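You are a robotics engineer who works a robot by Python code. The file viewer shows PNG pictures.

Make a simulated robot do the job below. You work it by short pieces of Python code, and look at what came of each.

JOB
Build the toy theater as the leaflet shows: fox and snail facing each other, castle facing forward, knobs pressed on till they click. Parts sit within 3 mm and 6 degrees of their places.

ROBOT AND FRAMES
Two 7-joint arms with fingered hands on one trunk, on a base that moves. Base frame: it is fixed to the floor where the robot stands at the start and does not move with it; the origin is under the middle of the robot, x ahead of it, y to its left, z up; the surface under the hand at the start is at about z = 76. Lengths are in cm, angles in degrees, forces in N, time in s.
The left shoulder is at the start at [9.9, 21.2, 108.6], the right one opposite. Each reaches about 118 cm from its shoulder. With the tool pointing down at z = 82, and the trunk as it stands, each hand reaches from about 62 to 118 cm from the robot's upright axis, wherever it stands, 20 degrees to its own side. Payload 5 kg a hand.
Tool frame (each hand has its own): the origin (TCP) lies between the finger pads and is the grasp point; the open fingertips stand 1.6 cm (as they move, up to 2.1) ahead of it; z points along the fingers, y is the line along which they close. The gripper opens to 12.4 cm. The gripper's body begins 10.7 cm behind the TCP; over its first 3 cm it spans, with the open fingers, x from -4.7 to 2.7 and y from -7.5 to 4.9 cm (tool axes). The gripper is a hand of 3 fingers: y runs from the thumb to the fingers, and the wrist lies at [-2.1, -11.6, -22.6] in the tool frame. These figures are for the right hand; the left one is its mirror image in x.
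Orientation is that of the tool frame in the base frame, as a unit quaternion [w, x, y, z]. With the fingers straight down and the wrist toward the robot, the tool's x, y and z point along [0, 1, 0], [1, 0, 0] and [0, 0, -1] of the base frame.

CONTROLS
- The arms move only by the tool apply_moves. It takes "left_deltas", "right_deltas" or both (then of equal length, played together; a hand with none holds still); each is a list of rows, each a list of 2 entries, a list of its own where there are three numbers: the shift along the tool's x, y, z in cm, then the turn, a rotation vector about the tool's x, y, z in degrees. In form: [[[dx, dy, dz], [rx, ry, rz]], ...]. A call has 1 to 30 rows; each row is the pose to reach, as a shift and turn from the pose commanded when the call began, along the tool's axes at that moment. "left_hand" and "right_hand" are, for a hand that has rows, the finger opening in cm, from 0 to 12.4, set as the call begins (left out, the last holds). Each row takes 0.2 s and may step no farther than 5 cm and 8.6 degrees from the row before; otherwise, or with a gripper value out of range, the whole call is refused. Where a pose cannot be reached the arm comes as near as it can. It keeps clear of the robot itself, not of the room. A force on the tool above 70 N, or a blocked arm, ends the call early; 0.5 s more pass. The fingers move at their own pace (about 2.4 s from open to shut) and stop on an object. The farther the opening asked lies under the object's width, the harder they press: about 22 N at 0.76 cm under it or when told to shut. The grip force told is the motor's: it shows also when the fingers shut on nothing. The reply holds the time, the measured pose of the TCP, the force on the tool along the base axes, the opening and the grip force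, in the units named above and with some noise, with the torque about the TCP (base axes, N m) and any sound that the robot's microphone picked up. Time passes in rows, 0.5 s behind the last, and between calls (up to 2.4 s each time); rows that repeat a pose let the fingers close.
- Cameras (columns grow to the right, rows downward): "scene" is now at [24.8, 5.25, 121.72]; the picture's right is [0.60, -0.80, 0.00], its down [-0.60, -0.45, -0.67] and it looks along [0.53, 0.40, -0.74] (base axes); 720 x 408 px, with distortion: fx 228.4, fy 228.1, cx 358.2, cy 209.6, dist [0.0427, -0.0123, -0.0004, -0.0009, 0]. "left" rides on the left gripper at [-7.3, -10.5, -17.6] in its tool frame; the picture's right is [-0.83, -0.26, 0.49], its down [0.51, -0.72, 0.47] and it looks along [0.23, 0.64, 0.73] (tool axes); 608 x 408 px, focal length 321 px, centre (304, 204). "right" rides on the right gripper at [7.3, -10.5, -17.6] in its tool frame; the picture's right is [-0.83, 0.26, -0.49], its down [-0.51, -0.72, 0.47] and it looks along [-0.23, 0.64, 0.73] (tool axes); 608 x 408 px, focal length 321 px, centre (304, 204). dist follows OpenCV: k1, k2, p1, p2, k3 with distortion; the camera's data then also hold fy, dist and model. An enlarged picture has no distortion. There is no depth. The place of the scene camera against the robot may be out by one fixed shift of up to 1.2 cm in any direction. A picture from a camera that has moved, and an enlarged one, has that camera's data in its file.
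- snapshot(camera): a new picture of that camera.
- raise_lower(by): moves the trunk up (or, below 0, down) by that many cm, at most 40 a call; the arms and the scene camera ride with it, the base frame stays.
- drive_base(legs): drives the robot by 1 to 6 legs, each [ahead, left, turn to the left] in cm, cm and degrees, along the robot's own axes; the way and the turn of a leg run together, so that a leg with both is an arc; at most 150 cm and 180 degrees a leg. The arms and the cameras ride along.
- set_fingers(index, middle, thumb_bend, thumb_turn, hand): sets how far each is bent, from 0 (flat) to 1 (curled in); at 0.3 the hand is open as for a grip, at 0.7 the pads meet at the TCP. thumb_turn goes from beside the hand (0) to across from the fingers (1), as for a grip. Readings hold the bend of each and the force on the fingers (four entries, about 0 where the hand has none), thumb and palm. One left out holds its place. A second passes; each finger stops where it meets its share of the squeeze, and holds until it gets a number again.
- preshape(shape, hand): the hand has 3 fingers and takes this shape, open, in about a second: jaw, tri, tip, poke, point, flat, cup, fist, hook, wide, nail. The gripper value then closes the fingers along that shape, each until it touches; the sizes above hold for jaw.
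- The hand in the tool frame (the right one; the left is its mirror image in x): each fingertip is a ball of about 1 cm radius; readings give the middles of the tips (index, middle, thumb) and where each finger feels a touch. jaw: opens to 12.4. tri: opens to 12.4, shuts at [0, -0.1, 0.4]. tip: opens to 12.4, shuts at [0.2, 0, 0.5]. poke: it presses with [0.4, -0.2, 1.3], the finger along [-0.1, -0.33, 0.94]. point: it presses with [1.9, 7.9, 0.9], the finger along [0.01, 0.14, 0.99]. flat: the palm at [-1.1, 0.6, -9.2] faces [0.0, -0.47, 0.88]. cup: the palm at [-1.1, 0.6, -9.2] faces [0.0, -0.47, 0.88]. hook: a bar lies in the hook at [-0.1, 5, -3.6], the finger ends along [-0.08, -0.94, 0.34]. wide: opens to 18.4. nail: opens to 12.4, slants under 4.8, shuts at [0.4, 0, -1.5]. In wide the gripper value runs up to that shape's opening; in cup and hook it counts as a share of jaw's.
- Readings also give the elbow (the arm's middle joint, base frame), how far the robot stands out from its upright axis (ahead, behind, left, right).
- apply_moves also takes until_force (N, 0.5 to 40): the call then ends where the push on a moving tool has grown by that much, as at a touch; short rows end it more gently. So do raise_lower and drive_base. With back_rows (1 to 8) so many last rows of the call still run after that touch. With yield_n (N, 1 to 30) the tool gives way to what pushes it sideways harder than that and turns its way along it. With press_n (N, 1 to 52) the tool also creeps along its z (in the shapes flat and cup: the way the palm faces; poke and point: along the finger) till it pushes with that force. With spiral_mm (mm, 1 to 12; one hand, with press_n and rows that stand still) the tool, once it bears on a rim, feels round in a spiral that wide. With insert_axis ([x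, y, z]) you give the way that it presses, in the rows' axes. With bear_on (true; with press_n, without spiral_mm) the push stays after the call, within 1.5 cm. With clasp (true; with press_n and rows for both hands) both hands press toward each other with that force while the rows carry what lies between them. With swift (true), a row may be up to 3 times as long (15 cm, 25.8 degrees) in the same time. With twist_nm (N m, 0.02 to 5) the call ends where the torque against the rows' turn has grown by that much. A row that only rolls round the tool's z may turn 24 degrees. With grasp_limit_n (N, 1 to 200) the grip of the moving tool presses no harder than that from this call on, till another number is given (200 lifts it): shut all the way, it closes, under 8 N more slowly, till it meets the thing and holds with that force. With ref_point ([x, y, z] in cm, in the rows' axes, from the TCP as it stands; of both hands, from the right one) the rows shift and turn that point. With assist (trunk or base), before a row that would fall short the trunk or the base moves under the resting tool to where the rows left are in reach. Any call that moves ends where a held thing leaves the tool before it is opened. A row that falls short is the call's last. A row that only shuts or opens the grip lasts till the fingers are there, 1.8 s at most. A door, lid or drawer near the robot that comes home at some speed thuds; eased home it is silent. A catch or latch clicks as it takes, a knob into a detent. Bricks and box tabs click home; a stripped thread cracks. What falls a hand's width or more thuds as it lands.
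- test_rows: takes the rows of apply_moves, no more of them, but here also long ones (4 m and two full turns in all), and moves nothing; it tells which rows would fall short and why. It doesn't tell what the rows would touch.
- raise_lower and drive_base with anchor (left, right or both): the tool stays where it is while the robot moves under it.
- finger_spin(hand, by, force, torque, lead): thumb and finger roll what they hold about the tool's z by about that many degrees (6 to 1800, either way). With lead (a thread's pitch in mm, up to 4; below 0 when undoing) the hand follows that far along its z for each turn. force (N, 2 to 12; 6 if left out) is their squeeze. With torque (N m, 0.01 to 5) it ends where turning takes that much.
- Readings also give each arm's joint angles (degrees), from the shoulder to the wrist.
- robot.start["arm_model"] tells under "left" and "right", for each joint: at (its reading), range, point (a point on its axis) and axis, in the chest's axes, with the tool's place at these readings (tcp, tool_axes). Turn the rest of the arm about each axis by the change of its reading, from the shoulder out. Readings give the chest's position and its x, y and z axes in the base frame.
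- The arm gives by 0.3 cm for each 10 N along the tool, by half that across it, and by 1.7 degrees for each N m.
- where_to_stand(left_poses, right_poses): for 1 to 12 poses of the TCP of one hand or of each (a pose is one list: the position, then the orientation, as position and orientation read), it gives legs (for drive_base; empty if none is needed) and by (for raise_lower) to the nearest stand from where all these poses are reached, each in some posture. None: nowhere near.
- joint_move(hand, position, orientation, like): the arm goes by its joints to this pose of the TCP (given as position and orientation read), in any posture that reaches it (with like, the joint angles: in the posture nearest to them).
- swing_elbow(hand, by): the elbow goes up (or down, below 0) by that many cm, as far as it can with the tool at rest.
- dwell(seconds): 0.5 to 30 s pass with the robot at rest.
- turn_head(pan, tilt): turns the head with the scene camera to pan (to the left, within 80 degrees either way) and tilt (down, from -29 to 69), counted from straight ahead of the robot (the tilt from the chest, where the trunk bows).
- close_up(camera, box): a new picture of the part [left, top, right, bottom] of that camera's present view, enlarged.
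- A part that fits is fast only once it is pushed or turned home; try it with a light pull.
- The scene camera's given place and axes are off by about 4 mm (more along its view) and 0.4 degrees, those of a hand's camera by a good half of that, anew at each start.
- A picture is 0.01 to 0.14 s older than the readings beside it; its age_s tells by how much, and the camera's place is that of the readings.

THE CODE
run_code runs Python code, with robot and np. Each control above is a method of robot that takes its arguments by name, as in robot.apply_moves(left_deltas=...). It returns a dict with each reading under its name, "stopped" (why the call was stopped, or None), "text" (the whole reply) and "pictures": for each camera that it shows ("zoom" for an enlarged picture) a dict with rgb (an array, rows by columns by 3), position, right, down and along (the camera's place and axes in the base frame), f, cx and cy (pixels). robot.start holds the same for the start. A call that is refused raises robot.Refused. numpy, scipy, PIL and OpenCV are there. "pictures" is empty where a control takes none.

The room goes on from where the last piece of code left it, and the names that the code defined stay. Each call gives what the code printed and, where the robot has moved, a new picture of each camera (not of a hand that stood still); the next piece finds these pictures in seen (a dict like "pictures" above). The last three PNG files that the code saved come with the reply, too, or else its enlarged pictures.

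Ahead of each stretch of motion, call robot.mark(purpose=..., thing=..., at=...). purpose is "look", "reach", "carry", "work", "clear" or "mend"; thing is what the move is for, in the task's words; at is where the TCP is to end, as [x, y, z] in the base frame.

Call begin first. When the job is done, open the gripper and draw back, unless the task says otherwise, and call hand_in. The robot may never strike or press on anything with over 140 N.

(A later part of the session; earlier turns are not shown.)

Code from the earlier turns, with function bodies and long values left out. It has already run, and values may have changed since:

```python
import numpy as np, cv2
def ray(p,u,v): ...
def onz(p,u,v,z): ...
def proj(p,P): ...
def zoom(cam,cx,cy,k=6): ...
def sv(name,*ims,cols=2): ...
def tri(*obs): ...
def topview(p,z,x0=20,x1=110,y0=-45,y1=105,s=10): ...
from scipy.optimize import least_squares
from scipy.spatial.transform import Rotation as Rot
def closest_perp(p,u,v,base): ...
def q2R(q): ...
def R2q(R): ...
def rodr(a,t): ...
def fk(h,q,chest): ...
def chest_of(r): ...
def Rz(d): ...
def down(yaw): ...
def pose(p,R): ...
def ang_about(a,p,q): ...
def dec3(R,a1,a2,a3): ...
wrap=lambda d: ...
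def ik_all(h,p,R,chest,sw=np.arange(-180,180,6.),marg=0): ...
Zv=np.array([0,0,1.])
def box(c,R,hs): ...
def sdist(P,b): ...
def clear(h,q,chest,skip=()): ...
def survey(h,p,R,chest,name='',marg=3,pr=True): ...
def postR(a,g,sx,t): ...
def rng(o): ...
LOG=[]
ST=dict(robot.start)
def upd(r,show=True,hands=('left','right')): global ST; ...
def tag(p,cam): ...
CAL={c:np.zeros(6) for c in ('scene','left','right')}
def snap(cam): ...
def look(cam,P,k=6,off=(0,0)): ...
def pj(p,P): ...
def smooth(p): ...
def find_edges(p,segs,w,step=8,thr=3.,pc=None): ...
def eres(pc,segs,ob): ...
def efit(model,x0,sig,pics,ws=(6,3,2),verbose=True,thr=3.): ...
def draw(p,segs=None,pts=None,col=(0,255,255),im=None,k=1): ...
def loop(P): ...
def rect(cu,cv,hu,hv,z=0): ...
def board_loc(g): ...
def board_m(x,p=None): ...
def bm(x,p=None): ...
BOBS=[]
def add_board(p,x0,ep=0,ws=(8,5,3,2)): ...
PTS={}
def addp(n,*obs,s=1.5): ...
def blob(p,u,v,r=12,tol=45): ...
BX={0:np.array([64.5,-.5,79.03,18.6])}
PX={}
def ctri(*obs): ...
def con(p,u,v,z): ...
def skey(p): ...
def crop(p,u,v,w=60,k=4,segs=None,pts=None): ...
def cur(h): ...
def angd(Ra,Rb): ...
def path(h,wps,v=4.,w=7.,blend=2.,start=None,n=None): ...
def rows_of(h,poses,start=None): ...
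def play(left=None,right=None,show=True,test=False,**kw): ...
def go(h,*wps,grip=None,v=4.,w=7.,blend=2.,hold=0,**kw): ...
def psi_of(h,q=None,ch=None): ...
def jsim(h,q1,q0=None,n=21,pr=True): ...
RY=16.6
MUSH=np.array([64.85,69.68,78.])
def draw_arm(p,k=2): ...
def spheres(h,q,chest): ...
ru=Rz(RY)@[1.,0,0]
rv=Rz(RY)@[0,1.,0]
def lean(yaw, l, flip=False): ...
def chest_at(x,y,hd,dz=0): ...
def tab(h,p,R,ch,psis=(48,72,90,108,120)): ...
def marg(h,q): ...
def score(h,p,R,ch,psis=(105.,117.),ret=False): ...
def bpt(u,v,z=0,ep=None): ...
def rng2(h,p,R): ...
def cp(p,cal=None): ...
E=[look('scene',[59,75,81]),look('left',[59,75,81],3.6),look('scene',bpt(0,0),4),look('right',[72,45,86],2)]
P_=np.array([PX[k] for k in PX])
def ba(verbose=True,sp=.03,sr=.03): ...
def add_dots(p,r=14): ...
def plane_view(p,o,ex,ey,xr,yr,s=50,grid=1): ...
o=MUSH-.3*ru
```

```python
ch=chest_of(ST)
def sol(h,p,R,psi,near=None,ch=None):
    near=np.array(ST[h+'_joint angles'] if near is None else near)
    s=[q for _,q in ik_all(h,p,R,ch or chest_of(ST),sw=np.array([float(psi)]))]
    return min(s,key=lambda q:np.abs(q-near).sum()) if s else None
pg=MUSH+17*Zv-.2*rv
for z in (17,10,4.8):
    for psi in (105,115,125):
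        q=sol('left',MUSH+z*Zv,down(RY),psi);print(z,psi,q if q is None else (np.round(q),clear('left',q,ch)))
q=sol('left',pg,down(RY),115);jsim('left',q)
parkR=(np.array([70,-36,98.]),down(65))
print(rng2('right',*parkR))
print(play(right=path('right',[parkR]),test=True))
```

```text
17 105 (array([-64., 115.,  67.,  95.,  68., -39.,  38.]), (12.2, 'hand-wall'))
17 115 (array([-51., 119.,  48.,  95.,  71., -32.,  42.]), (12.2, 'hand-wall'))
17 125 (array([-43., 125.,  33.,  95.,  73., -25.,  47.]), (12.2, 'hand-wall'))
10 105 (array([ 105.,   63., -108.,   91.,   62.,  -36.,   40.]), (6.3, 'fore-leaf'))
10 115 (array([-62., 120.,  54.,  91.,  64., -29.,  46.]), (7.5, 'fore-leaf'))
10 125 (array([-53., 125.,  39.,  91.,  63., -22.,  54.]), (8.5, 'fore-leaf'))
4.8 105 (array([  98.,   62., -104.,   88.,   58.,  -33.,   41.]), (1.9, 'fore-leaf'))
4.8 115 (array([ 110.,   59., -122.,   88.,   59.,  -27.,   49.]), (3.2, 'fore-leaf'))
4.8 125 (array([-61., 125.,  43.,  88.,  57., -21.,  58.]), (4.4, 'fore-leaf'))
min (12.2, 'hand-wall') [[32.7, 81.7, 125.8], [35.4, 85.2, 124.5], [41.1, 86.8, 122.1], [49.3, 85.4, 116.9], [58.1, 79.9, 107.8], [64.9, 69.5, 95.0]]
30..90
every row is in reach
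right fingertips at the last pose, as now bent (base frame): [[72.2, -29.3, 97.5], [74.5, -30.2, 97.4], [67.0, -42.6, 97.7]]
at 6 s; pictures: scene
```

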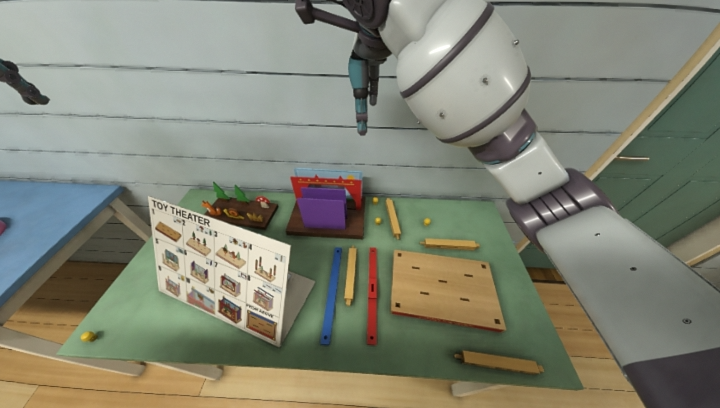

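```python
def sol(h,p,R,psi,near=None,ch=None):
    near=np.array(ST[h+'_joint angles'] if near is None else near)
    s=[q for _,q in ik_all(h,p,R,ch or chest_of(ST),sw=np.array([float(psi)])) if q[1]<90]
    return min(s,key=lambda q:np.abs(q-near).sum()) if s else None
for z in (17,10,4.8):
    for psi in (110,116,122):
        q=sol('left',MUSH+z*Zv,down(RY),psi);print(z,psi,q if q is None else (np.round(q),clear('left',q,ch)))
q=sol('left',pg,down(RY),116);o=jsim('left',q)
```

```text
17 110 (array([ 123.,   63., -123.,   95.,   69.,  -36.,   40.]), (12.2, 'hand-wall'))
17 116 (array([ 130.,   60., -134.,   95.,   71.,  -31.,   43.]), (12.2, 'hand-wall'))
17 122 (array([ 135.,   57., -143.,   95.,   72.,  -27.,   46.]), (12.2, 'hand-wall'))
10 110 (array([ 112.,   62., -117.,   91.,   63.,  -32.,   43.]), (6.9, 'fore-leaf'))
10 116 (array([ 119.,   60., -128.,   91.,   64.,  -28.,   47.]), (7.7, 'fore-leaf'))
10 122 (array([ 125.,   57., -137.,   91.,   64.,  -24.,   51.]), (8.3, 'fore-leaf'))
4.8 110 (array([ 104.,   60., -113.,   88.,   59.,  -30.,   45.]), (2.6, 'fore-leaf'))
4.8 116 (array([ 111.,   59., -124.,   88.,   59.,  -26.,   49.]), (3.3, 'fore-leaf'))
4.8 122 (array([ 117.,   56., -133.,   88.,   58.,  -23.,   55.]), (4.1, 'fore-leaf'))
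min (11.1, 'hand-wall') [[32.7, 81.7, 125.8], [48.1, 76.3, 119.0], [60.1, 68.7, 112.6], [67.2, 62.8, 106.0], [68.8, 62.4, 99.5], [64.9, 69.5, 95.0]]
at 6 s; pictures: none, as the robot has not moved
```

```python
def jmove(h,p,R,q):
    r=upd(robot.joint_move(hand=h,position=[float(x) for x in p],orientation=R2q(R),like=[float(x) for x in q]),True,[h])
    print('  err',cur(h)[0]-p,angd(cur(h)[1],R),'psi',psi_of(h),clear(h,ST[h+'_joint angles'],chest_of(ST)));return r
robot.mark(purpose='reach',thing='mushroom',at=[64.9,69.6,82.8])
jmove('left',pg,down(RY),q)
F=[look('left',MUSH+3*Zv,3),look('left',MUSH-7*ru+2*Zv,3)]
add_dots(F[0],22)
sv('a.png',draw(F[0],pts=np.array([PX[k] for k in PX])),F[1])
```

```text
t 12.7 stopped None {}
  left p [64.91, 69.46, 94.94] F [0.8, -1.3, -1.7] T [0.0, -0.03, -0.01] gap 12.36 gf 0.0 el [12.51, 69.86, 135.72] q [126.1, 61.7, -128.2, 94.7, 70.2, -33.5, 41.3]
  err [ 0.   -0.03 -0.06] 0.21286154099477445 psi 113 (12.2, 'hand-wall')
at 13 s; pictures: scene, left, a.png
```

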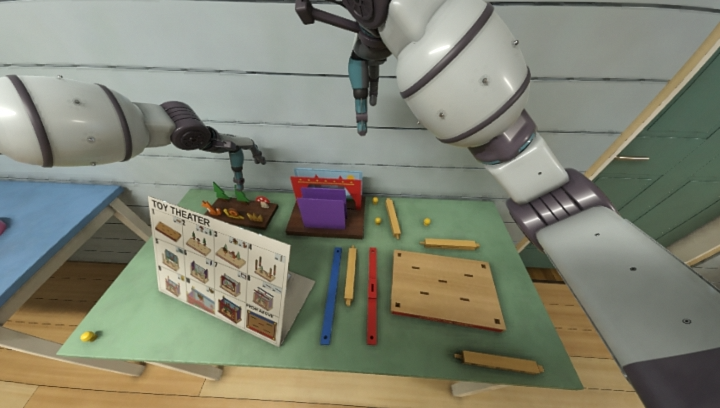

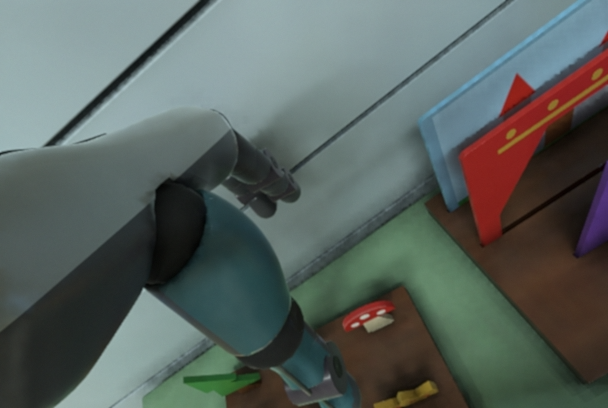

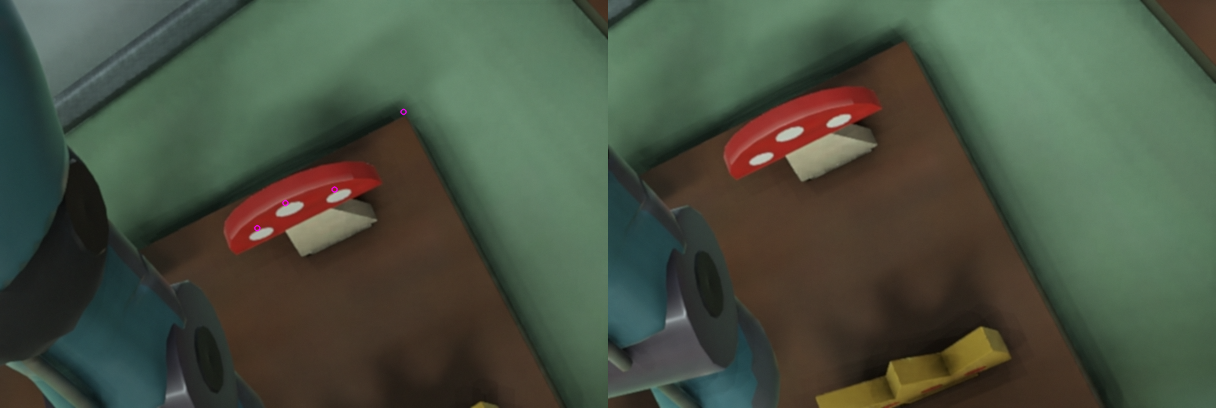

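```python
for n in ('dotL','dotM','dotR'): PTS[n].pop()
def white_near(p,u,v,amin=20):
    im=p['rgb'].astype(int);m=((im.min(2)>110)&(im.max(2)-im.min(2)<55)).astype(np.uint8)
    n,lab,stt,cen=cv2.connectedComponentsWithStats(m);d=np.linalg.norm(cen-[u,v],axis=1);d[stt[:,4]<amin]=1e9;d[0]=1e9;i=d.argmin();return p,float(cen[i,0]),float(cen[i,1])
def add_dots(p):
    for n in ('dotL','dotM','dotR'):
        u,v=pj(cp(p),PX[n]);b=white_near(p,u,v);print(n,round(b[1]-u,1),round(b[2]-v,1));addp(n,b,s=.6)
add_dots(F[0]);ba(2)
MUSH=(PX['dotL']+PX['dotR'])/2+.32*ru-4.05*Zv;print(MUSH)
robot.mark(purpose='reach',thing='mushroom',at=[64.9,69.6,82.8])
pl=path('left',[(MUSH+10*Zv-.2*rv,down(RY))],v=.8)
pr=path('right',[parkR])
r=play(left=pl,right=pr,left_hand=3.0)
F=[look('left',MUSH+3*Zv,4),look('scene',MUSH+10*Zv,4),look('right',bpt(0,0),2.5)]
sv('a.png',draw(F[0],pts=np.array([PX[k] for k in PX])),F[1],draw(F[2],bm(BX[0])))
print(ST['left_fingertips'])
```

```text
dotL 4.1 5.7
dotM 4.3 6.1
dotR 4.3 6.2
scene [ 0.44 -0.26  0.46  0.23  0.03 -0.39  0.13 -0.25 -0.06] sd [0.15 0.22 0.25 0.06 0.09 0.1  0.12 0.11 0.32]
left [ 0.01 -0.01  0.21 -0.19  0.2   0.06] sd [0.11 0.12 0.14 0.09 0.07 0.09]
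right [ 0.1   0.01 -0.11 -0.08  0.24  0.02] sd [0.12 0.12 0.15 0.11 0.1  0.1 ]
board 0 [64.47 -0.69 79.23 18.6 ] sd [0.15 0.12 0.15 0.12]
frBR [68.04 66.3  78.37] [1.5, 1.6, 1.1, 1.3]
dotL [63.91 70.68 82.3 ] [0.2, 0.8, 0.7, 0.7, 0.5, 1.4]
dotM [64.31 69.36 83.19] [0.3, 0.8, 0.8, 1.0, 0.8, 0.6, 1.5]
dotR [64.72 68.03 82.31] [0.4, 0.9, 0.8, 0.3, 0.6, 1.5]
max view shift [0.02 0.02 0.01 0.01 0.02 0.01]
[64.62 69.45 78.26]
t 17.2 stopped None {"left joints allow a turn about the tool's z of": [10.0, -160.0], "right joints allow a turn about the tool's z of": [20.0, -150.0]}
  left p [64.68, 69.37, 88.38] F [-0.2, -0.3, 0.4] T [0.0, -0.01, -0.03] gap 2.9 gf 0.1 el [13.61, 69.94, 131.6] q [117.1, 61.3, -123.6, 92.7, 62.7, -31.0, 46.3]
  right p [70.14, -35.87, 98.07] F [-0.4, 1.3, 0.6] T [-0.04, 0.02, -0.01] gap 12.39 gf 0.1 el [30.21, -62.78, 140.26] q [66.7, 109.3, -71.2, 113.6, 129.7, -38.1, -61.3]
  err left [0.   0.11 0.12] [-0.16 -0.02  0.23] psi 113 clear (7.6, 'fore-leaf')
  err right [0.14 0.13 0.07] [-0.05 -0.22  0.04] psi 115 clear (29.1, 'hand-table')
[[-0.8, 2.36, 0.5], [1.55, 2.38, 0.57], [0.03, -2.57, 0.35]]
at 17 s; pictures: scene, right, left, a.png
```

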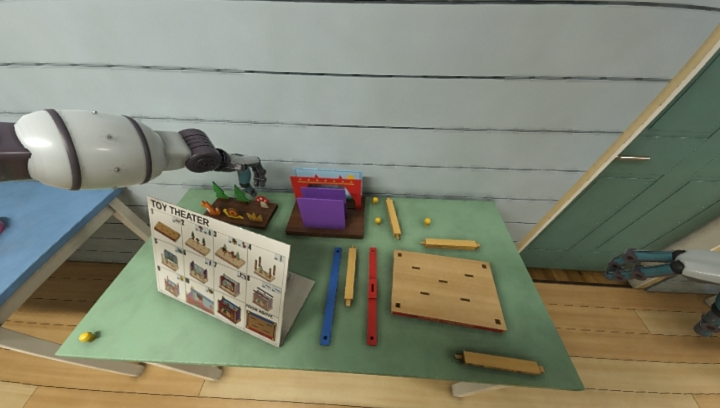

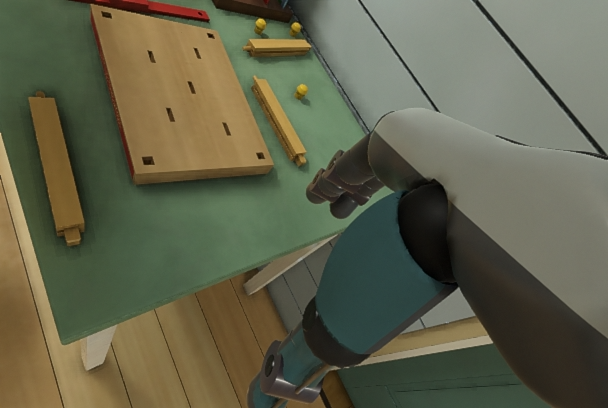

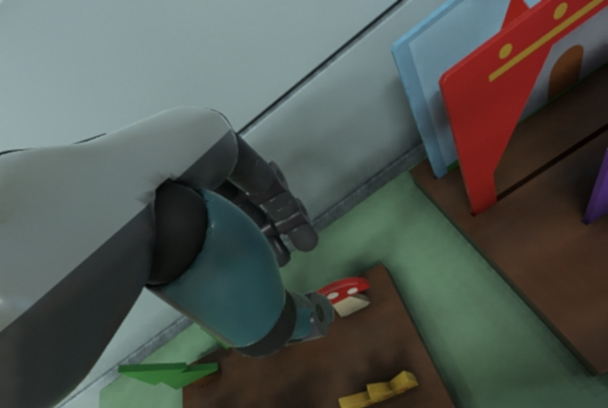

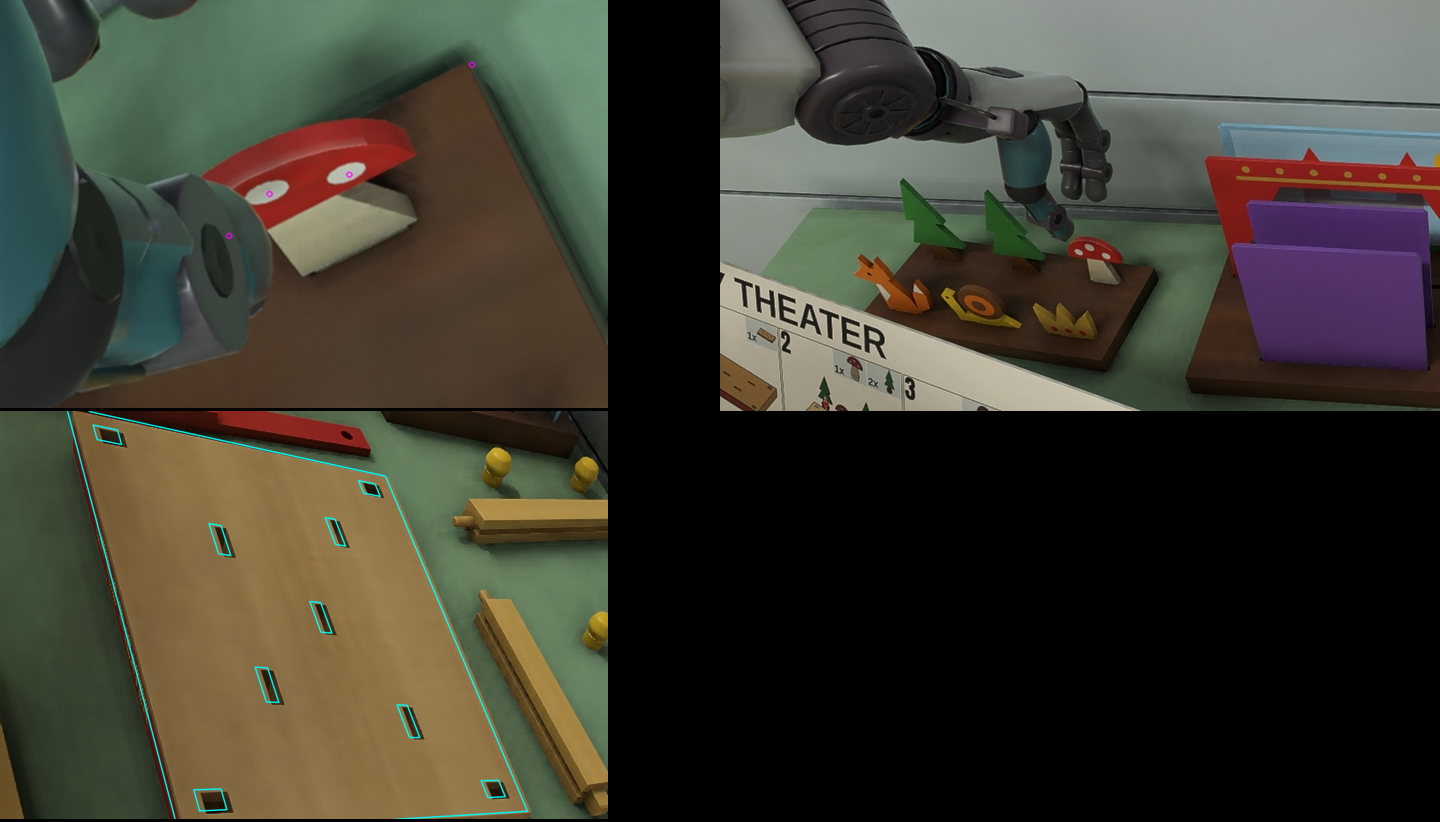

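```python
TST=[4.0]           # times at which the base was driven
STAND={0:np.zeros(3),1:np.zeros(3)}   # older stands -> present readings' frame
def stand(p): return sum(p['st']['t']>t for t in TST)
PIV=np.array([60.,20,0])
def cp(p,cal=None,sd=None):
    c=(cal or CAL)[p['cam']];M=np.stack([p['right'],p['down'],p['along']],1)
    o=dict(p);pos=np.array(p['position'])+M@c[:3]
    if len(c)>6: pos=pos+Rz(p['st']['robot x, y, heading'][2])@c[6:9]
    M=M@Rot.from_rotvec(np.radians(c[3:6])).as_matrix()
    s=STAND[stand(p)] if sd is None else sd
    if s.any(): Q=Rz(s[2]);pos=Q@(pos-PIV)+PIV+[s[0],s[1],0];M=Q@M
    o['position']=pos;o['right'],o['down'],o['along']=M.T;return o
def ba(verbose=True,sp=.03,sr=.03):
    names=list(PTS);eps=sorted(BX);keys=sorted(set([skey(o[0]) for o in BOBS]+[skey(o[0]) for n in names for o in PTS[n]]));cams=['scene','left','right'];sl={'scene':slice(0,9),'left':slice(9,15),'right':slice(15,21)}
    ns=len(TST)
    for n in names:
        if n not in PX: PX[n]=ctri(*PTS[n])[0]
    x0=np.r_[np.concatenate([CAL[c] for c in cams]),np.concatenate([BX[e] for e in eps]),np.concatenate([PX[n] for n in names]) if names else [],np.concatenate([STAND[k] for k in range(ns)]),np.zeros(6*len(keys))]
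    pri=np.array([.3,.3,.4,.3,.3,.3,.6,.6,.6]+[.15,.15,.2,.15,.15,.15]*2);i1=21;i2=i1+4*len(eps);i4=i2+3*len(names);i3=i4+3*ns
    def f(x):
        r=[x[:21]/pri,x[i4:i3]/.4,x[i3:]/np.tile([sp]*3+[sr]*3,len(keys))];cache={}
        def cc(p):
            if id(p) not in cache:
                k=keys.index(skey(p));c=x[sl[p['cam']]].copy();c[:6]+=x[i3+6*k:i3+6*k+6];s=stand(p);cache[id(p)]=cp(p,{p['cam']:c},x[i4+3*s:i4+3*s+3] if s<ns else np.zeros(3))
            return cache[id(p)]
        segs={e:bm(x[i1+4*k:i1+4*k+4]) for k,e in enumerate(eps)}
        for p,o,e in BOBS:
            q=eres(cc(p),segs[e],o)/.7;r.append(np.sign(q)*np.sqrt(np.log1p(q*q))*.6)
        for k,n in enumerate(names):
            for p,u,v,s in PTS[n]: r.append((pj(cc(p),x[i2+3*k:i2+3*k+3])-[u,v])/s)
        r.append([(x[i1+4*k+2]-x[i1+2])/.003 for k in range(len(eps))])
        return np.concatenate(r)
    s=least_squares(f,x0,max_nfev=30);x=s.x;sd=np.sqrt(np.diag(np.linalg.inv(s.jac.T@s.jac)))
    for c in cams:
        CAL[c]=x[sl[c]]
        if verbose: print(c,CAL[c],'sd',sd[sl[c]])
    for k,e in enumerate(eps):
        BX[e]=x[i1+4*k:i1+4*k+4]
        if verbose: print('board',e,BX[e],'sd',sd[i1+4*k:i1+4*k+4])
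    for k in range(ns):
        STAND[k]=x[i4+3*k:i4+3*k+3]
        if verbose: print('stand',k,STAND[k])
    for k,n in enumerate(names):
        PX[n]=x[i2+3*k:i2+3*k+3]
        if verbose>1: print(n,PX[n],[round(float(np.linalg.norm(pj(cp(p),PX[n])-[u,v])),1) for p,u,v,s_ in PTS[n]])
    if verbose: print('max view shift',np.abs(x[i3:].reshape(-1,6)).max(0),'cost',round(s.cost,1))
add_board(F[2],BX[0])
for n in ('dotM','dotR'):
    u,v=pj(cp(F[0]),PX[n])
    if n=='dotR': addp(n,white_near(F[0],u,v),s=.7)
ba(2)
```

```text
fit [64.765, -0.811, 79.274, 18.633] [(131, 0.14)]
scene [ 0.54 -0.31  0.54  0.23 -0.05 -0.5   0.13 -0.17 -0.07] sd [0.14 0.22 0.25 0.06 0.08 0.07 0.16 0.17 0.32]
left [ 0.    0.08  0.15 -0.17  0.12  0.09] sd [0.11 0.12 0.17 0.09 0.08 0.1 ]
right [ 0.06 -0.15 -0.02 -0.04  0.11 -0.05] sd [0.11 0.1  0.13 0.06 0.08 0.07]
board 0 [64.59 -0.59 79.2  18.75] sd [0.08 0.09 0.14 0.08]
stand 0 [-0.03 -0.05  0.01]
frBR [67.98 66.38 78.36] [1.5, 1.6, 1.1, 1.2]
dotL [63.85 70.77 82.28] [0.3, 0.8, 0.6, 0.7, 0.5, 2.1]
dotM [64.25 69.44 83.17] [0.3, 0.7, 0.6, 1.2, 0.9, 0.6, 2.2]
dotR [64.65 68.11 82.29] [0.3, 0.8, 0.6, 0.5, 0.5, 2.3, 2.0]
max view shift [0.03 0.02 0.01 0.02 0.03 0.01] cost 23.0
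at 17 s; pictures: none, as the robot has not moved
```

```python
MUSH=(PX['dotL']+PX['dotR'])/2+.32*ru-4.05*Zv;print(MUSH)
def tips(h): print('  tips',ST[h+'_fingertips'],'ff',ST[h+'_finger forces'],{k:v for k,v in LOG[-1].items() if 'touch' in k})
r=go('left',(MUSH+4.75*Zv-.2*rv,down(RY)),v=1.5,until_force=6)
G=[look('left',MUSH+2*Zv,4),look('scene',MUSH+4*Zv,6)]
if r['stopped'] is None:
    r=play(left=[cur('left')],left_hand=0);tips('left')
G+=[look('left',MUSH+2*Zv,4),look('scene',MUSH+4*Zv,6)]
sv('a.png',*G)
print(r['text'])
```

```text
[64.56 69.53 78.24]
t 19.9 stopped None {"left joints allow a turn about the tool's z of": [10.0, -160.0]}
  left p [64.55, 69.42, 83.03] F [0.7, 0.4, -0.4] T [-0.03, -0.02, 0.01] gap 2.9 gf 0.2 el [15.48, 69.38, 129.13] q [110.8, 59.1, -123.0, 89.1, 57.7, -27.2, 50.1]
  err left [-0.06  0.08  0.04] [ 0.14  0.18 -0.09] psi 115 clear (3.2, 'fore-leaf')
t 21.4 stopped None {'left_mean force': [0.29, 0.01, 0.41], 'left_touch': [[-0.96, 0.16, 0.61], [1.48, 0.22, 0.6], [-0.02, -0.41, 0.3]], 'right_mean force': [-0.21, 0.08, -0.21], "left joints allow a turn about the tool's z of": [10.0, -160.0]}
  left p [64.6, 69.43, 83.06] F [1.6, -0.1, 0.9] T [-0.01, -0.03, 0.05] gap 0.01 gf 22.2 el [15.48, 69.38, 129.13] q [110.8, 59.1, -123.0, 89.1, 57.7, -27.2, 50.1]
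  err left [0.05 0.01 0.03] [0. 0. 0.] psi 115 clear (3.2, 'fore-leaf')
  tips [[-0.96, 0.93, 0.49], [1.47, 1.04, 0.44], [0.0, -1.31, 0.35]] ff [8.9, 3.3, 0.0, 0.1, 11.3, 0.1] {'left_touch': [[-0.96, 0.16, 0.61], [1.48, 0.22, 0.6], [-0.02, -0.41, 0.3]]}
t: 21.4
left_position: [64.6, 69.43, 83.06]
left_orientation: [-0.002, 0.598, 0.801, 0.0]
left_contact_force: [1.6, -0.1, 0.9]
left_mean force: [0.29, 0.01, 0.41]
left_ft_torque: [-0.01, -0.03, 0.05]
left_finger_gap: 0.01
left_grasp_force: 22.2
left_shape: jaw
left_bend: [0.7, 0.7, 0.7, 1.0]
left_finger forces: [8.9, 3.3, 0.0, 0.1, 11.3, 0.1]
left_fingertips: [[-0.96, 0.93, 0.49], [1.47, 1.04, 0.44], [0.0, -1.31, 0.35]]
left_touch: [[-0.96, 0.16, 0.61], [1.48, 0.22, 0.6], [-0.02, -0.41, 0.3]]
left_joint angles: [110.8, 59.1, -123.0, 89.1, 57.7, -27.2, 50.1]
left_elbow: [15.48, 69.38, 129.13]
right_position: [70.17, -35.92, 98.12]
right_orientation: [0.001, 0.217, 0.976, -0.001]
right_contact_force: [-0.2, -0.4, -0.3]
right_mean force: [-0.21, 0.08, -0.21]
right_ft_torque: [-0.02, 0.01, 0.0]
right_finger_gap: 12.39
right_grasp_force: 0.0
right_shape: jaw
right_bend: [0.3, 0.3, 0.3, 0.97]
right_finger forces: [0.0, 0.0, 0.0, 0.0, 0.1, 0.0]
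right_fingertips: [[0.86, 7.1, 0.39], [-1.58, 7.16, 0.57], [-0.02, -7.24, 0.26]]
right_joint angles: [66.4, 109.1, -71.4, 113.5, 129.4, -38.0, -61.2]
right_elbow: [30.13, -62.61, 140.36]
left joints allow a turn about the tool's z of: [10.0, -160.0]
trunk travel left (down, up): [-49.5, 6.8]
robot x, y, heading: [8.44, 1.08, 22.0]
stands out: [84.2, 26.0, 69.5, 79.4]
chest position: [11.16, 2.35, 131.44]
chest axes: [[0.8709, 0.3499, -0.3452], [-0.3729, 0.9279, 0.0], [0.3203, 0.1287, 0.9385]]
head pan, tilt: [5.1, 48.1]
at 21 s; pictures: scene, left, a.png
```

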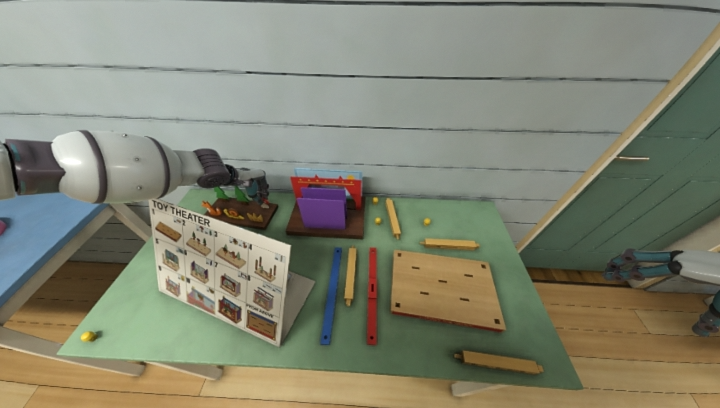

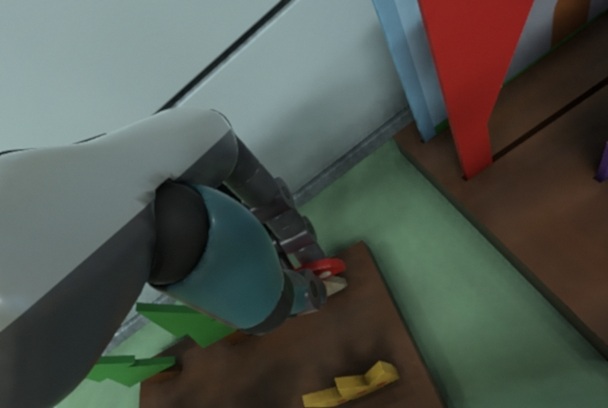

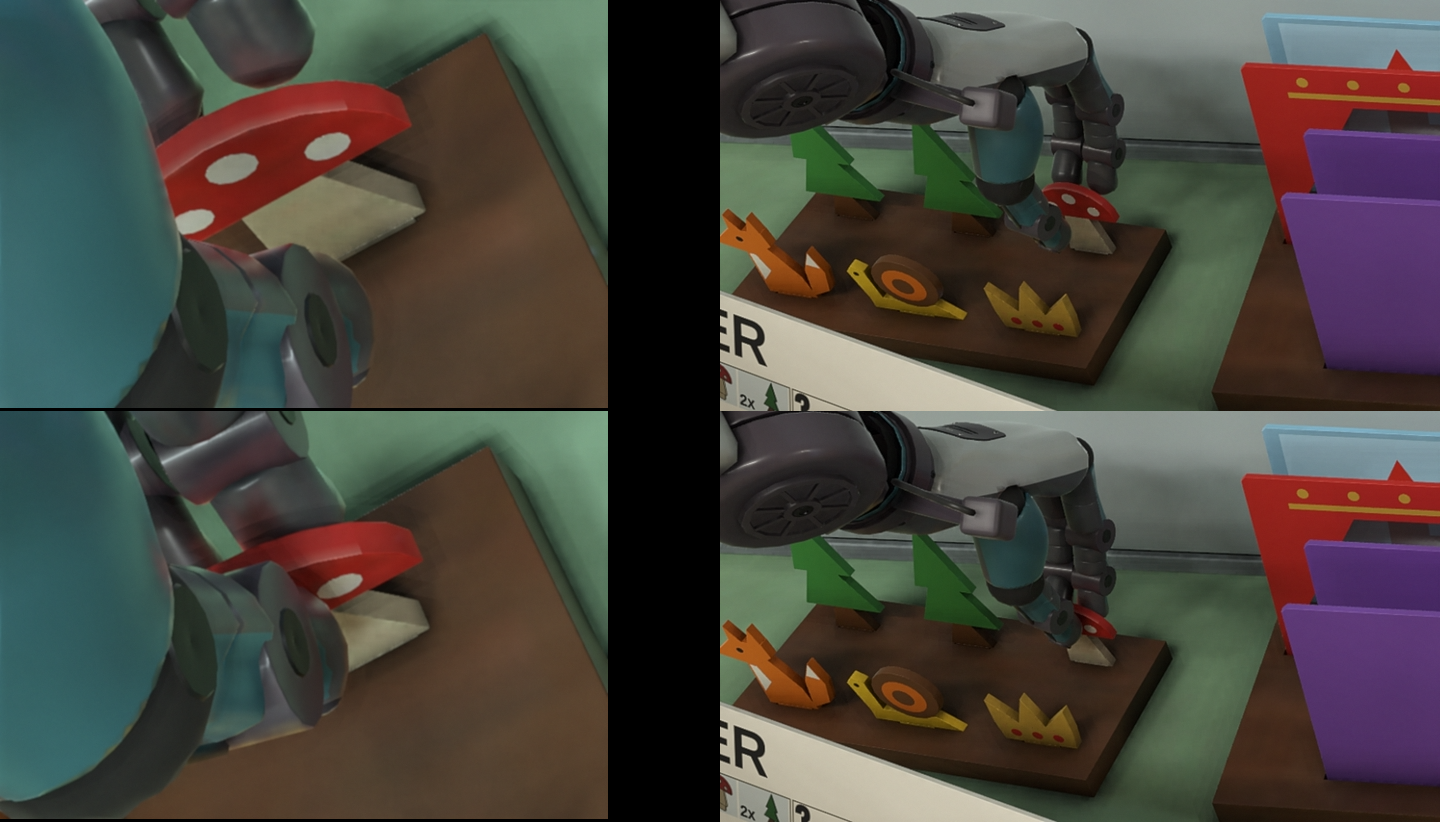

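```python
def psim(h,ps,psi=None,pr=True):
    q=np.array(ST[h+'_joint angles']);psi=psi_of(h) if psi is None else psi;ch=chest_of(ST);o=[]
    for p,R in ps:
        s=ik_all(h,p,R,ch,sw=psi+np.arange(-16,17,2.),marg=1)
        if not s: o.append(None);continue
        psi,q=min(s,key=lambda x:np.sum((x[1]-q)**2)+3*(x[0]-psi)**2);o.append((psi,q,clear(h,q,ch)))
    if pr:
        g=[x for x in o if x];print('unreach',sum(x is None for x in o),'min',min(x[2] for x in g),'psi',[int(x[0]) for x in g[::3]],'end q',np.round(g[-1][1]),'marg',round(min(marg(h,x[1]) for x in g)))
    return o
BY=BX[0][3];bu=Rz(BY)@np.array([1.,0,0]);bv=Rz(BY)@np.array([0,1.,0])
SL={'mush':(1.0,0),'treeL':(4.2,8),'treeR':(4.2,-8),'snail':(-3.6,5.6),'fox':(-3.6,-5.6)}
p0,R0c=cur('left');GRIP={'mush':(p0.copy(),R0c.copy())}
robot.mark(purpose='carry',thing='mushroom',at=[float(x) for x in bpt(1,0,4.8)])
r=go('left',(p0+2.5*Zv,R0c),v=.6,until_force=8)
if r['stopped'] is None:
    tips('left')
    tgt=bpt(1,-.15,4.8+2.6)
    ps=path('left',[(p0+14*Zv-2*ru,down(RY)),(np.array([61,58,103]),down(RY)),(np.array([62,22,103]),down(BY)),(tgt+6*Zv,down(BY)),(tgt,down(BY),2.)],v=4.6,blend=2.5)
    print(len(ps));o=psim('left',ps);print(play(left=ps,test=True))
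```

```text
t 23.1 stopped None {'left_touch': [[-1.04, 0.1, 0.56], [1.7, 0.35, 0.49], [-0.05, -0.39, 0.34]], "left joints allow a turn about the tool's z of": [10.0, -160.0]}
  left p [64.55, 69.45, 85.4] F [0.4, -0.2, -1.0] T [0.03, 0.01, 0.01] gap 0.01 gf 21.8 el [14.47, 69.44, 130.3] q [113.6, 59.9, -123.7, 90.6, 60.0, -28.6, 48.3]
  err left [-0.05  0.02 -0.16] [ 0.   -0.    0.16] psi 115 clear (5.2, 'fore-leaf')
  tips [[-1.1, 0.81, 0.59], [1.55, 0.98, 0.39], [-0.02, -1.25, 0.45]] ff [14.2, 8.0, 0.0, 0.1, 22.0, 0.1] {'left_touch': [[-1.04, 0.1, 0.56], [1.7, 0.35, 0.49], [-0.05, -0.39, 0.34]]}
25
unreach 0 min (6.1, 'fore-leaf') psi [115, 111, 107, 107, 107, 107, 107, 107, 107] end q [ 109.    0. -117.  110.   44.  -81.  120.] marg 14
every row is in reach
left fingertips at the last pose, as now bent (base frame): [[66.6, -1.4, 85.9], [65.9, 1.1, 86.1], [64.3, -1.0, 86.1]]
at 23 s; pictures: scene, left
```

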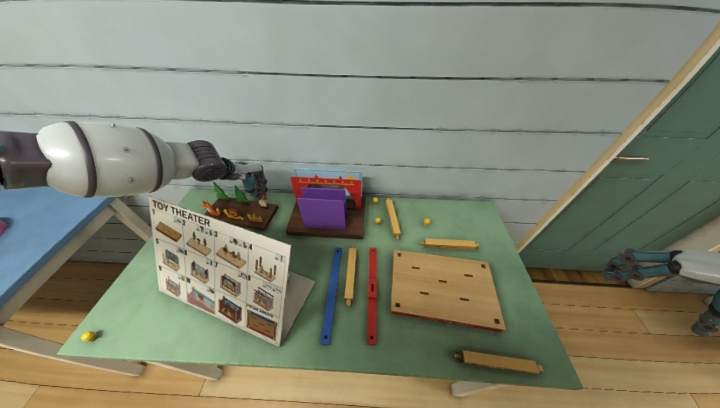

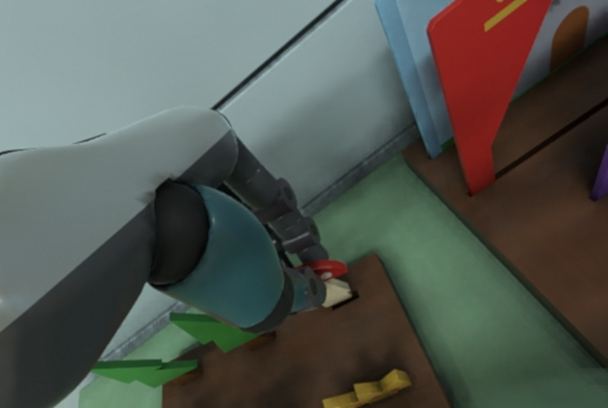

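```python
tgt=bpt(1,-.15,4.8+4.5)
ps=path('left',[(p0+14*Zv-2*ru,down(RY)),(np.array([61,58,103]),down(RY)),(np.array([62,22,103]),down(BY)),(tgt+5*Zv,down(BY)),(tgt,down(BY),2.)],v=4.6,blend=2.5)
r=play(left=ps);tips('left')
c=cur('left')[0]-3*Zv
G=[look('left',c,4),look('scene',c,6),look('right',c,6)]
sv('a.png',*G,cols=3)
```

```text
t 28.2 stopped None {'left_touch': [[-0.96, 0.15, 0.49], [1.61, 0.35, 0.31], [-0.12, -0.45, 0.35]], "left joints allow a turn about the tool's z of": [90.0, -70.0]}
  left p [65.54, -0.49, 88.27] F [0.2, 0.3, -0.6] T [-0.01, 0.02, 0.0] gap 0.01 gf 22.3 el [49.64, 39.11, 125.85] q [106.1, 2.3, -111.9, 110.5, 42.6, -85.1, 115.5]
  err left [-0.05 -0.08 -0.23] [-0.07 -0.09 -0.04] psi 101 clear (16.2, 'fore-leaf')
  tips [[-1.0, 0.8, 0.55], [1.55, 0.98, 0.39], [-0.08, -1.09, 0.38]] ff [15.8, 7.4, 0.0, 0.1, 23.2, 0.0] {'left_touch': [[-0.96, 0.15, 0.49], [1.61, 0.35, 0.31], [-0.12, -0.45, 0.35]]}
at 28 s; pictures: scene, left
```

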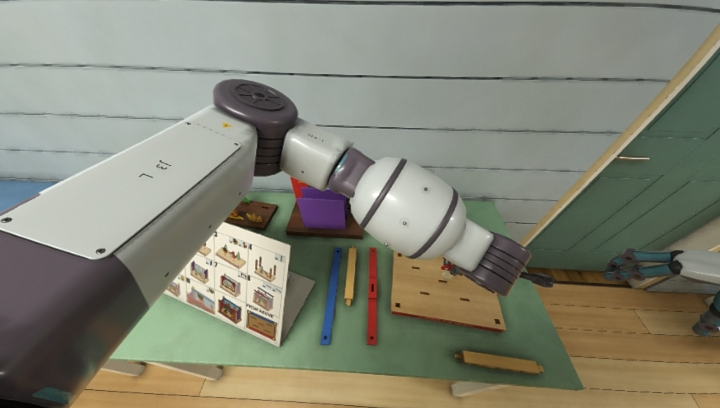

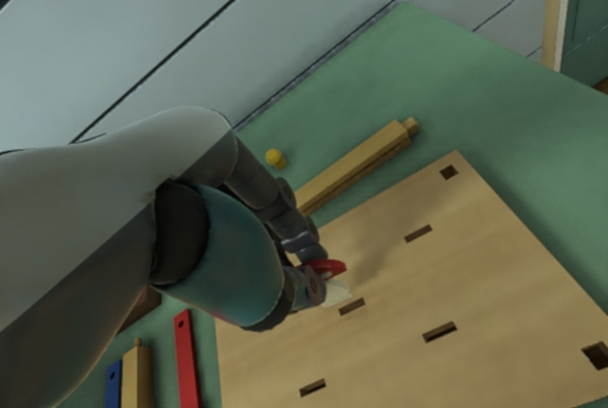

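```python
sv('a.png',*G)
```

```text
at 28 s; pictures: a.png
```

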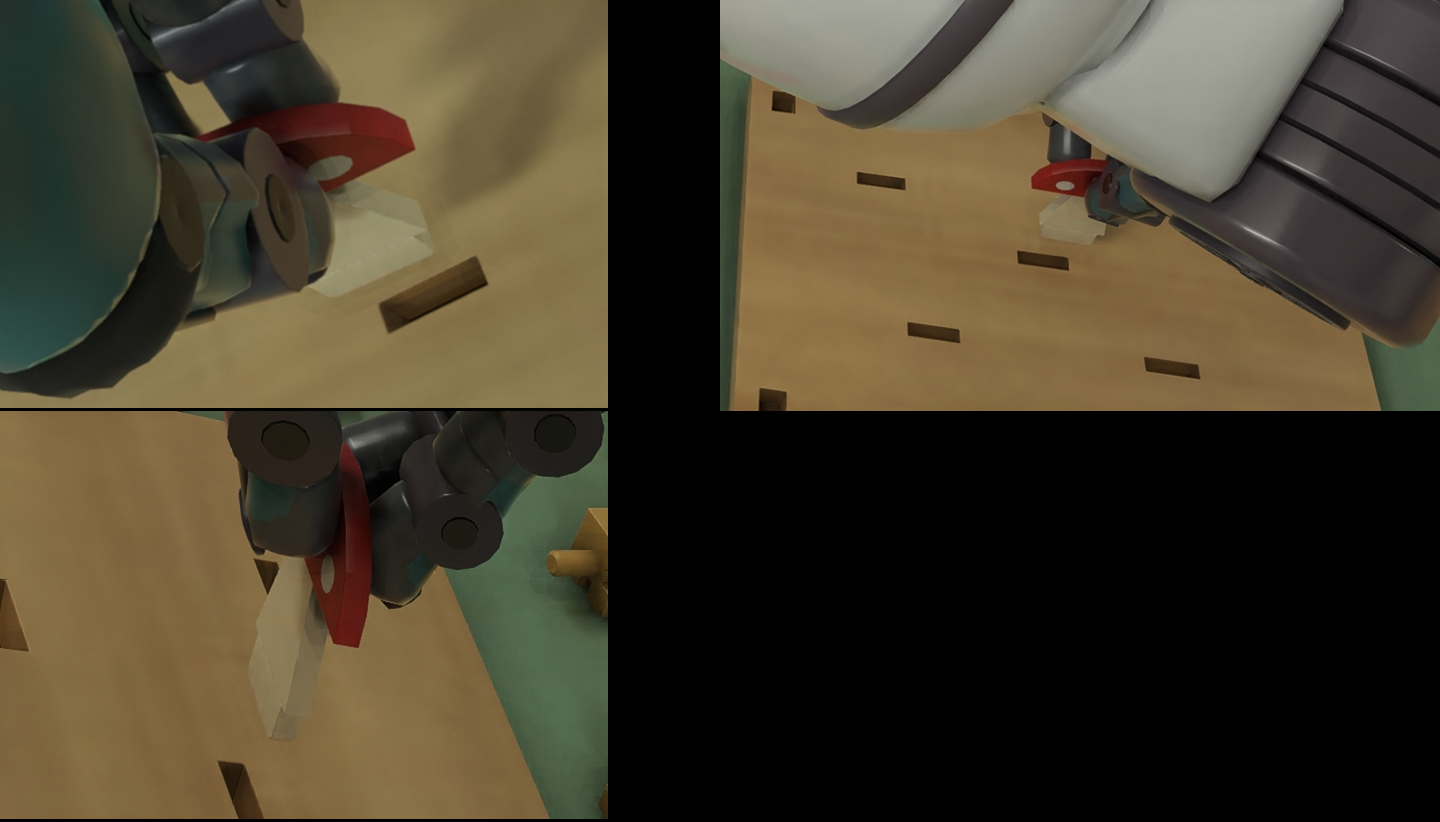

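```python
def fmask(p):
    if 'fm' not in p:
        h=cv2.cvtColor(cv2.GaussianBlur(p['rgb'],(0,0),1.2),cv2.COLOR_RGB2HSV).astype(float);H=h[...,0]*2;S_=h[...,1]/255;V=h[...,2]
        m=((V<118)&(S_<.40)&~((H>75)&(H<160)&(S_>.2)))|((H>160)&(H<205)&(V<150))
        m=cv2.morphologyEx(m.astype(np.uint8),cv2.MORPH_OPEN,np.ones((7,7),np.uint8));p['fm']=cv2.dilate(cv2.morphologyEx(m,cv2.MORPH_CLOSE,np.ones((15,15),np.uint8)),np.ones((7,7),np.uint8))>0
    return p['fm']
_fe=find_edges
def find_edges(p,segs,w,step=8,thr=3.,pc=None):
    o=_fe(p,segs,w,step,thr,pc)
    if p.get('mask',True) and len(o): o=o[~fmask(p)[o[:,2].astype(int),o[:,1].astype(int)]]
    return o
class Solid:
    """prisms: (polygon in (y,z), x0, x1); visible edges by ray tests"""
    def __init__(s,prisms,extra=(),axis=0):
        s.segs=[];s.pr=[];s.perm={0:[0,1,2],2:[1,2,0]}[axis]
        for poly,a,b in prisms:
            poly=np.array(poly,float);s.pr.append((poly,a,b));n=len(poly)
            for x in (a,b): s.segs+=list(loop(np.c_[np.full(n,x),poly]))
            for i in range(n):
                d1=poly[i]-poly[i-1];d2=poly[(i+1)%n]-poly[i]
                if d1@d2/np.linalg.norm(d1)/np.linalg.norm(d2)<.85: s.segs.append(np.array([[a,*poly[i]],[b,*poly[i]]]))
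        out=[]
        for a,b in s.segs:
            k=int(np.ceil(np.linalg.norm(b-a)/2.))
            out+=[np.array([a+(b-a)*i/k,a+(b-a)*(i+1)/k]) for i in range(k)]
        s.segs=np.array(out)[...,s.perm];s.extra=np.array(extra).reshape(-1,2,3);s.segs=np.concatenate([s.segs,s.extra])
    def inside(s,P):
        from matplotlib.path import Path
        P=P[:,np.argsort(s.perm)];m=np.zeros(len(P),bool)
        for poly,a,b in s.pr:
            k=(P[:,0]>a+.004)&(P[:,0]<b-.004)
            if k.any(): m[k]|=np.array([cv2.pointPolygonTest(poly.astype(np.float32),(float(y),float(z)),True)>.004 for y,z in P[k,1:]])
        return m
    def vis(s,cam):
        mid=s.segs.mean(1);d=cam-mid;d/=np.linalg.norm(d,axis=1)[:,None];ts=np.array([.04,.08,.15,.3,.5,.8,1.2,1.7,2.4,3.2,4.5])
        return ~s.inside((mid[:,None]+d[:,None]*ts[None,:,None]).reshape(-1,3)).reshape(len(mid),-1).any(1)
def _inside(s,P):
    P=P[:,np.argsort(s.perm)];m=np.zeros(len(P),bool)
    for poly,a,b in s.pr:
        k=(P[:,0]>a+.004)&(P[:,0]<b-.004);pf=poly.astype(np.float32)
        if k.any(): m[k]|=np.array([cv2.pointPolygonTest(pf,(float(y),float(z)),True)>.004 for y,z in P[k,1:]])
    return m
Solid.inside=_inside
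def T_of(T0,x): return T0[0]+T0[1]@x[:3],T0[1]@Rot.from_rotvec(np.radians(x[3:6])).as_matrix()
def wsegs(so,T,p): return so.segs[so.vis(T[1].T@(cp(p)['position']-T[0]))]@T[1].T+T[0]
def sfit(so,T0,pics,sig=(.5,.5,.5,5,5,5),ws=(8,5,3,2),thr=2.5,verbose=True):
    loc={id(p):so.segs[so.vis(T0[1].T@(cp(p)['position']-T0[0]))] for p in pics}
    def m(x,p): T=T_of(T0,x);return loc[id(p)]@T[1].T+T[0]
    x,obs=efit(m,np.zeros(6),sig,pics,ws,verbose,thr);return T_of(T0,x),obs
def pfit(T0,obs,sig=(1,1,1,10,10,10)):
    def f(x):
        T=T_of(T0,x);return np.r_[np.concatenate([(pj(cp(p),T[0]+T[1]@np.array(P,float))-[u,v])/2 for p,P,u,v in obs]),x/np.array(sig)]
    s=least_squares(f,np.zeros(6),loss='soft_l1');print('pfit res',np.round(2*np.linalg.norm(s.fun[:-6].reshape(-1,2),axis=1),1));return T_of(T0,s.x)
def show(so,T,pics,obs=None,extra=None,name='a.png'):
    ims=[]
    for i,p in enumerate(pics):
        im=draw(p,wsegs(so,T,p))
        if extra is not None: draw(p,extra,im=im,col=(255,255,0))
        if obs:
            for _,u,v in obs[i]: cv2.circle(im,(int(round(u)),int(round(v))),1,(255,0,255),-1)
        ims.append(im)
    sv(name,*ims)
def inb(T,ep=None):
    x=BX[max(BX) if ep is None else ep];Q=Rz(x[3]);return Q.T@(T[0]-x[:3]),Rot.from_matrix(Q.T@T[1]).as_rotvec(degrees=True)
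def circ(cy,cz,r,x,n=12): t=np.linspace(0,2*np.pi,n+1)[:-1];return loop(np.c_[np.full(n,x),cy+r*np.cos(t),cz+r*np.sin(t)])
t_=np.linspace(0,np.pi,11)
TAB=[(1.2,0),(1.2,-1.0),(-1.2,-1.0),(-1.2,0)]
SO={'mush':Solid([([(2.7*np.cos(a),3.3+2.6*np.sin(a)) for a in t_]+[(-.85,3.3),(-1.45,0)]+TAB[::-1]+[(1.45,0),(.85,3.3)],-.3,.3)])}
Lw=snap('left');add_board(Lw,BX[0],ws=(4,3,2));add_board(G[0],BX[0],ws=(10,6,3));BOBS.pop();ba()
Tm=(cur('left')[0]-4.8*Zv+.15*bv,Rz(BY))
ob=[(G[0],(-.3,-2.7,3.3),415,150),(G[0],(.3,-2.7,3.3),406,121),(G[2],(-.3,-2.7,3.3),334,234),(G[2],(.3,-2.7,3.3),360,236),(G[1],(-.3,2.7,3.3),312,188),
    (G[0],(-.3,-1.4,4.05),333,167),(G[2],(-.3,-1.4,4.05),328,163),(G[1],(-.3,1.4,4.05),345,186),(G[0],(-.3,-1.45,0),428,228)]
Tm=pfit(Tm,ob);print(inb(Tm))
Tm2,obs=sfit(SO['mush'],Tm,G,sig=(.2,.2,.2,3,3,3),ws=(5,3,2));print(inb(Tm2))
show(SO['mush'],Tm2,G,obs,bm(BX[0]))
```

```text
fit [64.488, -0.699, 79.01, 18.366] [(80, 0.19)]
fit [64.709, -0.635, 78.923, 19.785] [(13, 0.28)]
scene [ 0.59 -0.32  0.58  0.24 -0.05 -0.39  0.13 -0.08 -0.11] sd [0.13 0.22 0.25 0.06 0.06 0.05 0.15 0.16 0.32]
left [-0.13 -0.04  0.25 -0.26  0.05  0.04] sd [0.09 0.1  0.12 0.08 0.07 0.08]
right [-0.04 -0.17  0.08 -0.08  0.14  0.02] sd [0.09 0.09 0.11 0.06 0.08 0.05]
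board 0 [64.58 -0.52 79.09 18.64] sd [0.08 0.08 0.13 0.05]
stand 0 [-0.07 -0.04  0.02]
max view shift [0.03 0.03 0.02 0.02 0.03 0.01] cost 29.4
pfit res [2.8 4.8 5.1 5.1 0.6 4.  4.2 0.1 0.4]
(array([ 0.85, -0.2 ,  4.22]), array([-0.65, -0.81, -3.34]))
fit [0.022, 0.065, -0.051, 0.336, -0.167, -0.087] [(63, 0.39), (45, 0.55), (41, 0.56)]
(array([ 0.87, -0.14,  4.17]), array([-0.32, -0.99, -3.43]))
at 28 s; pictures: a.png
```

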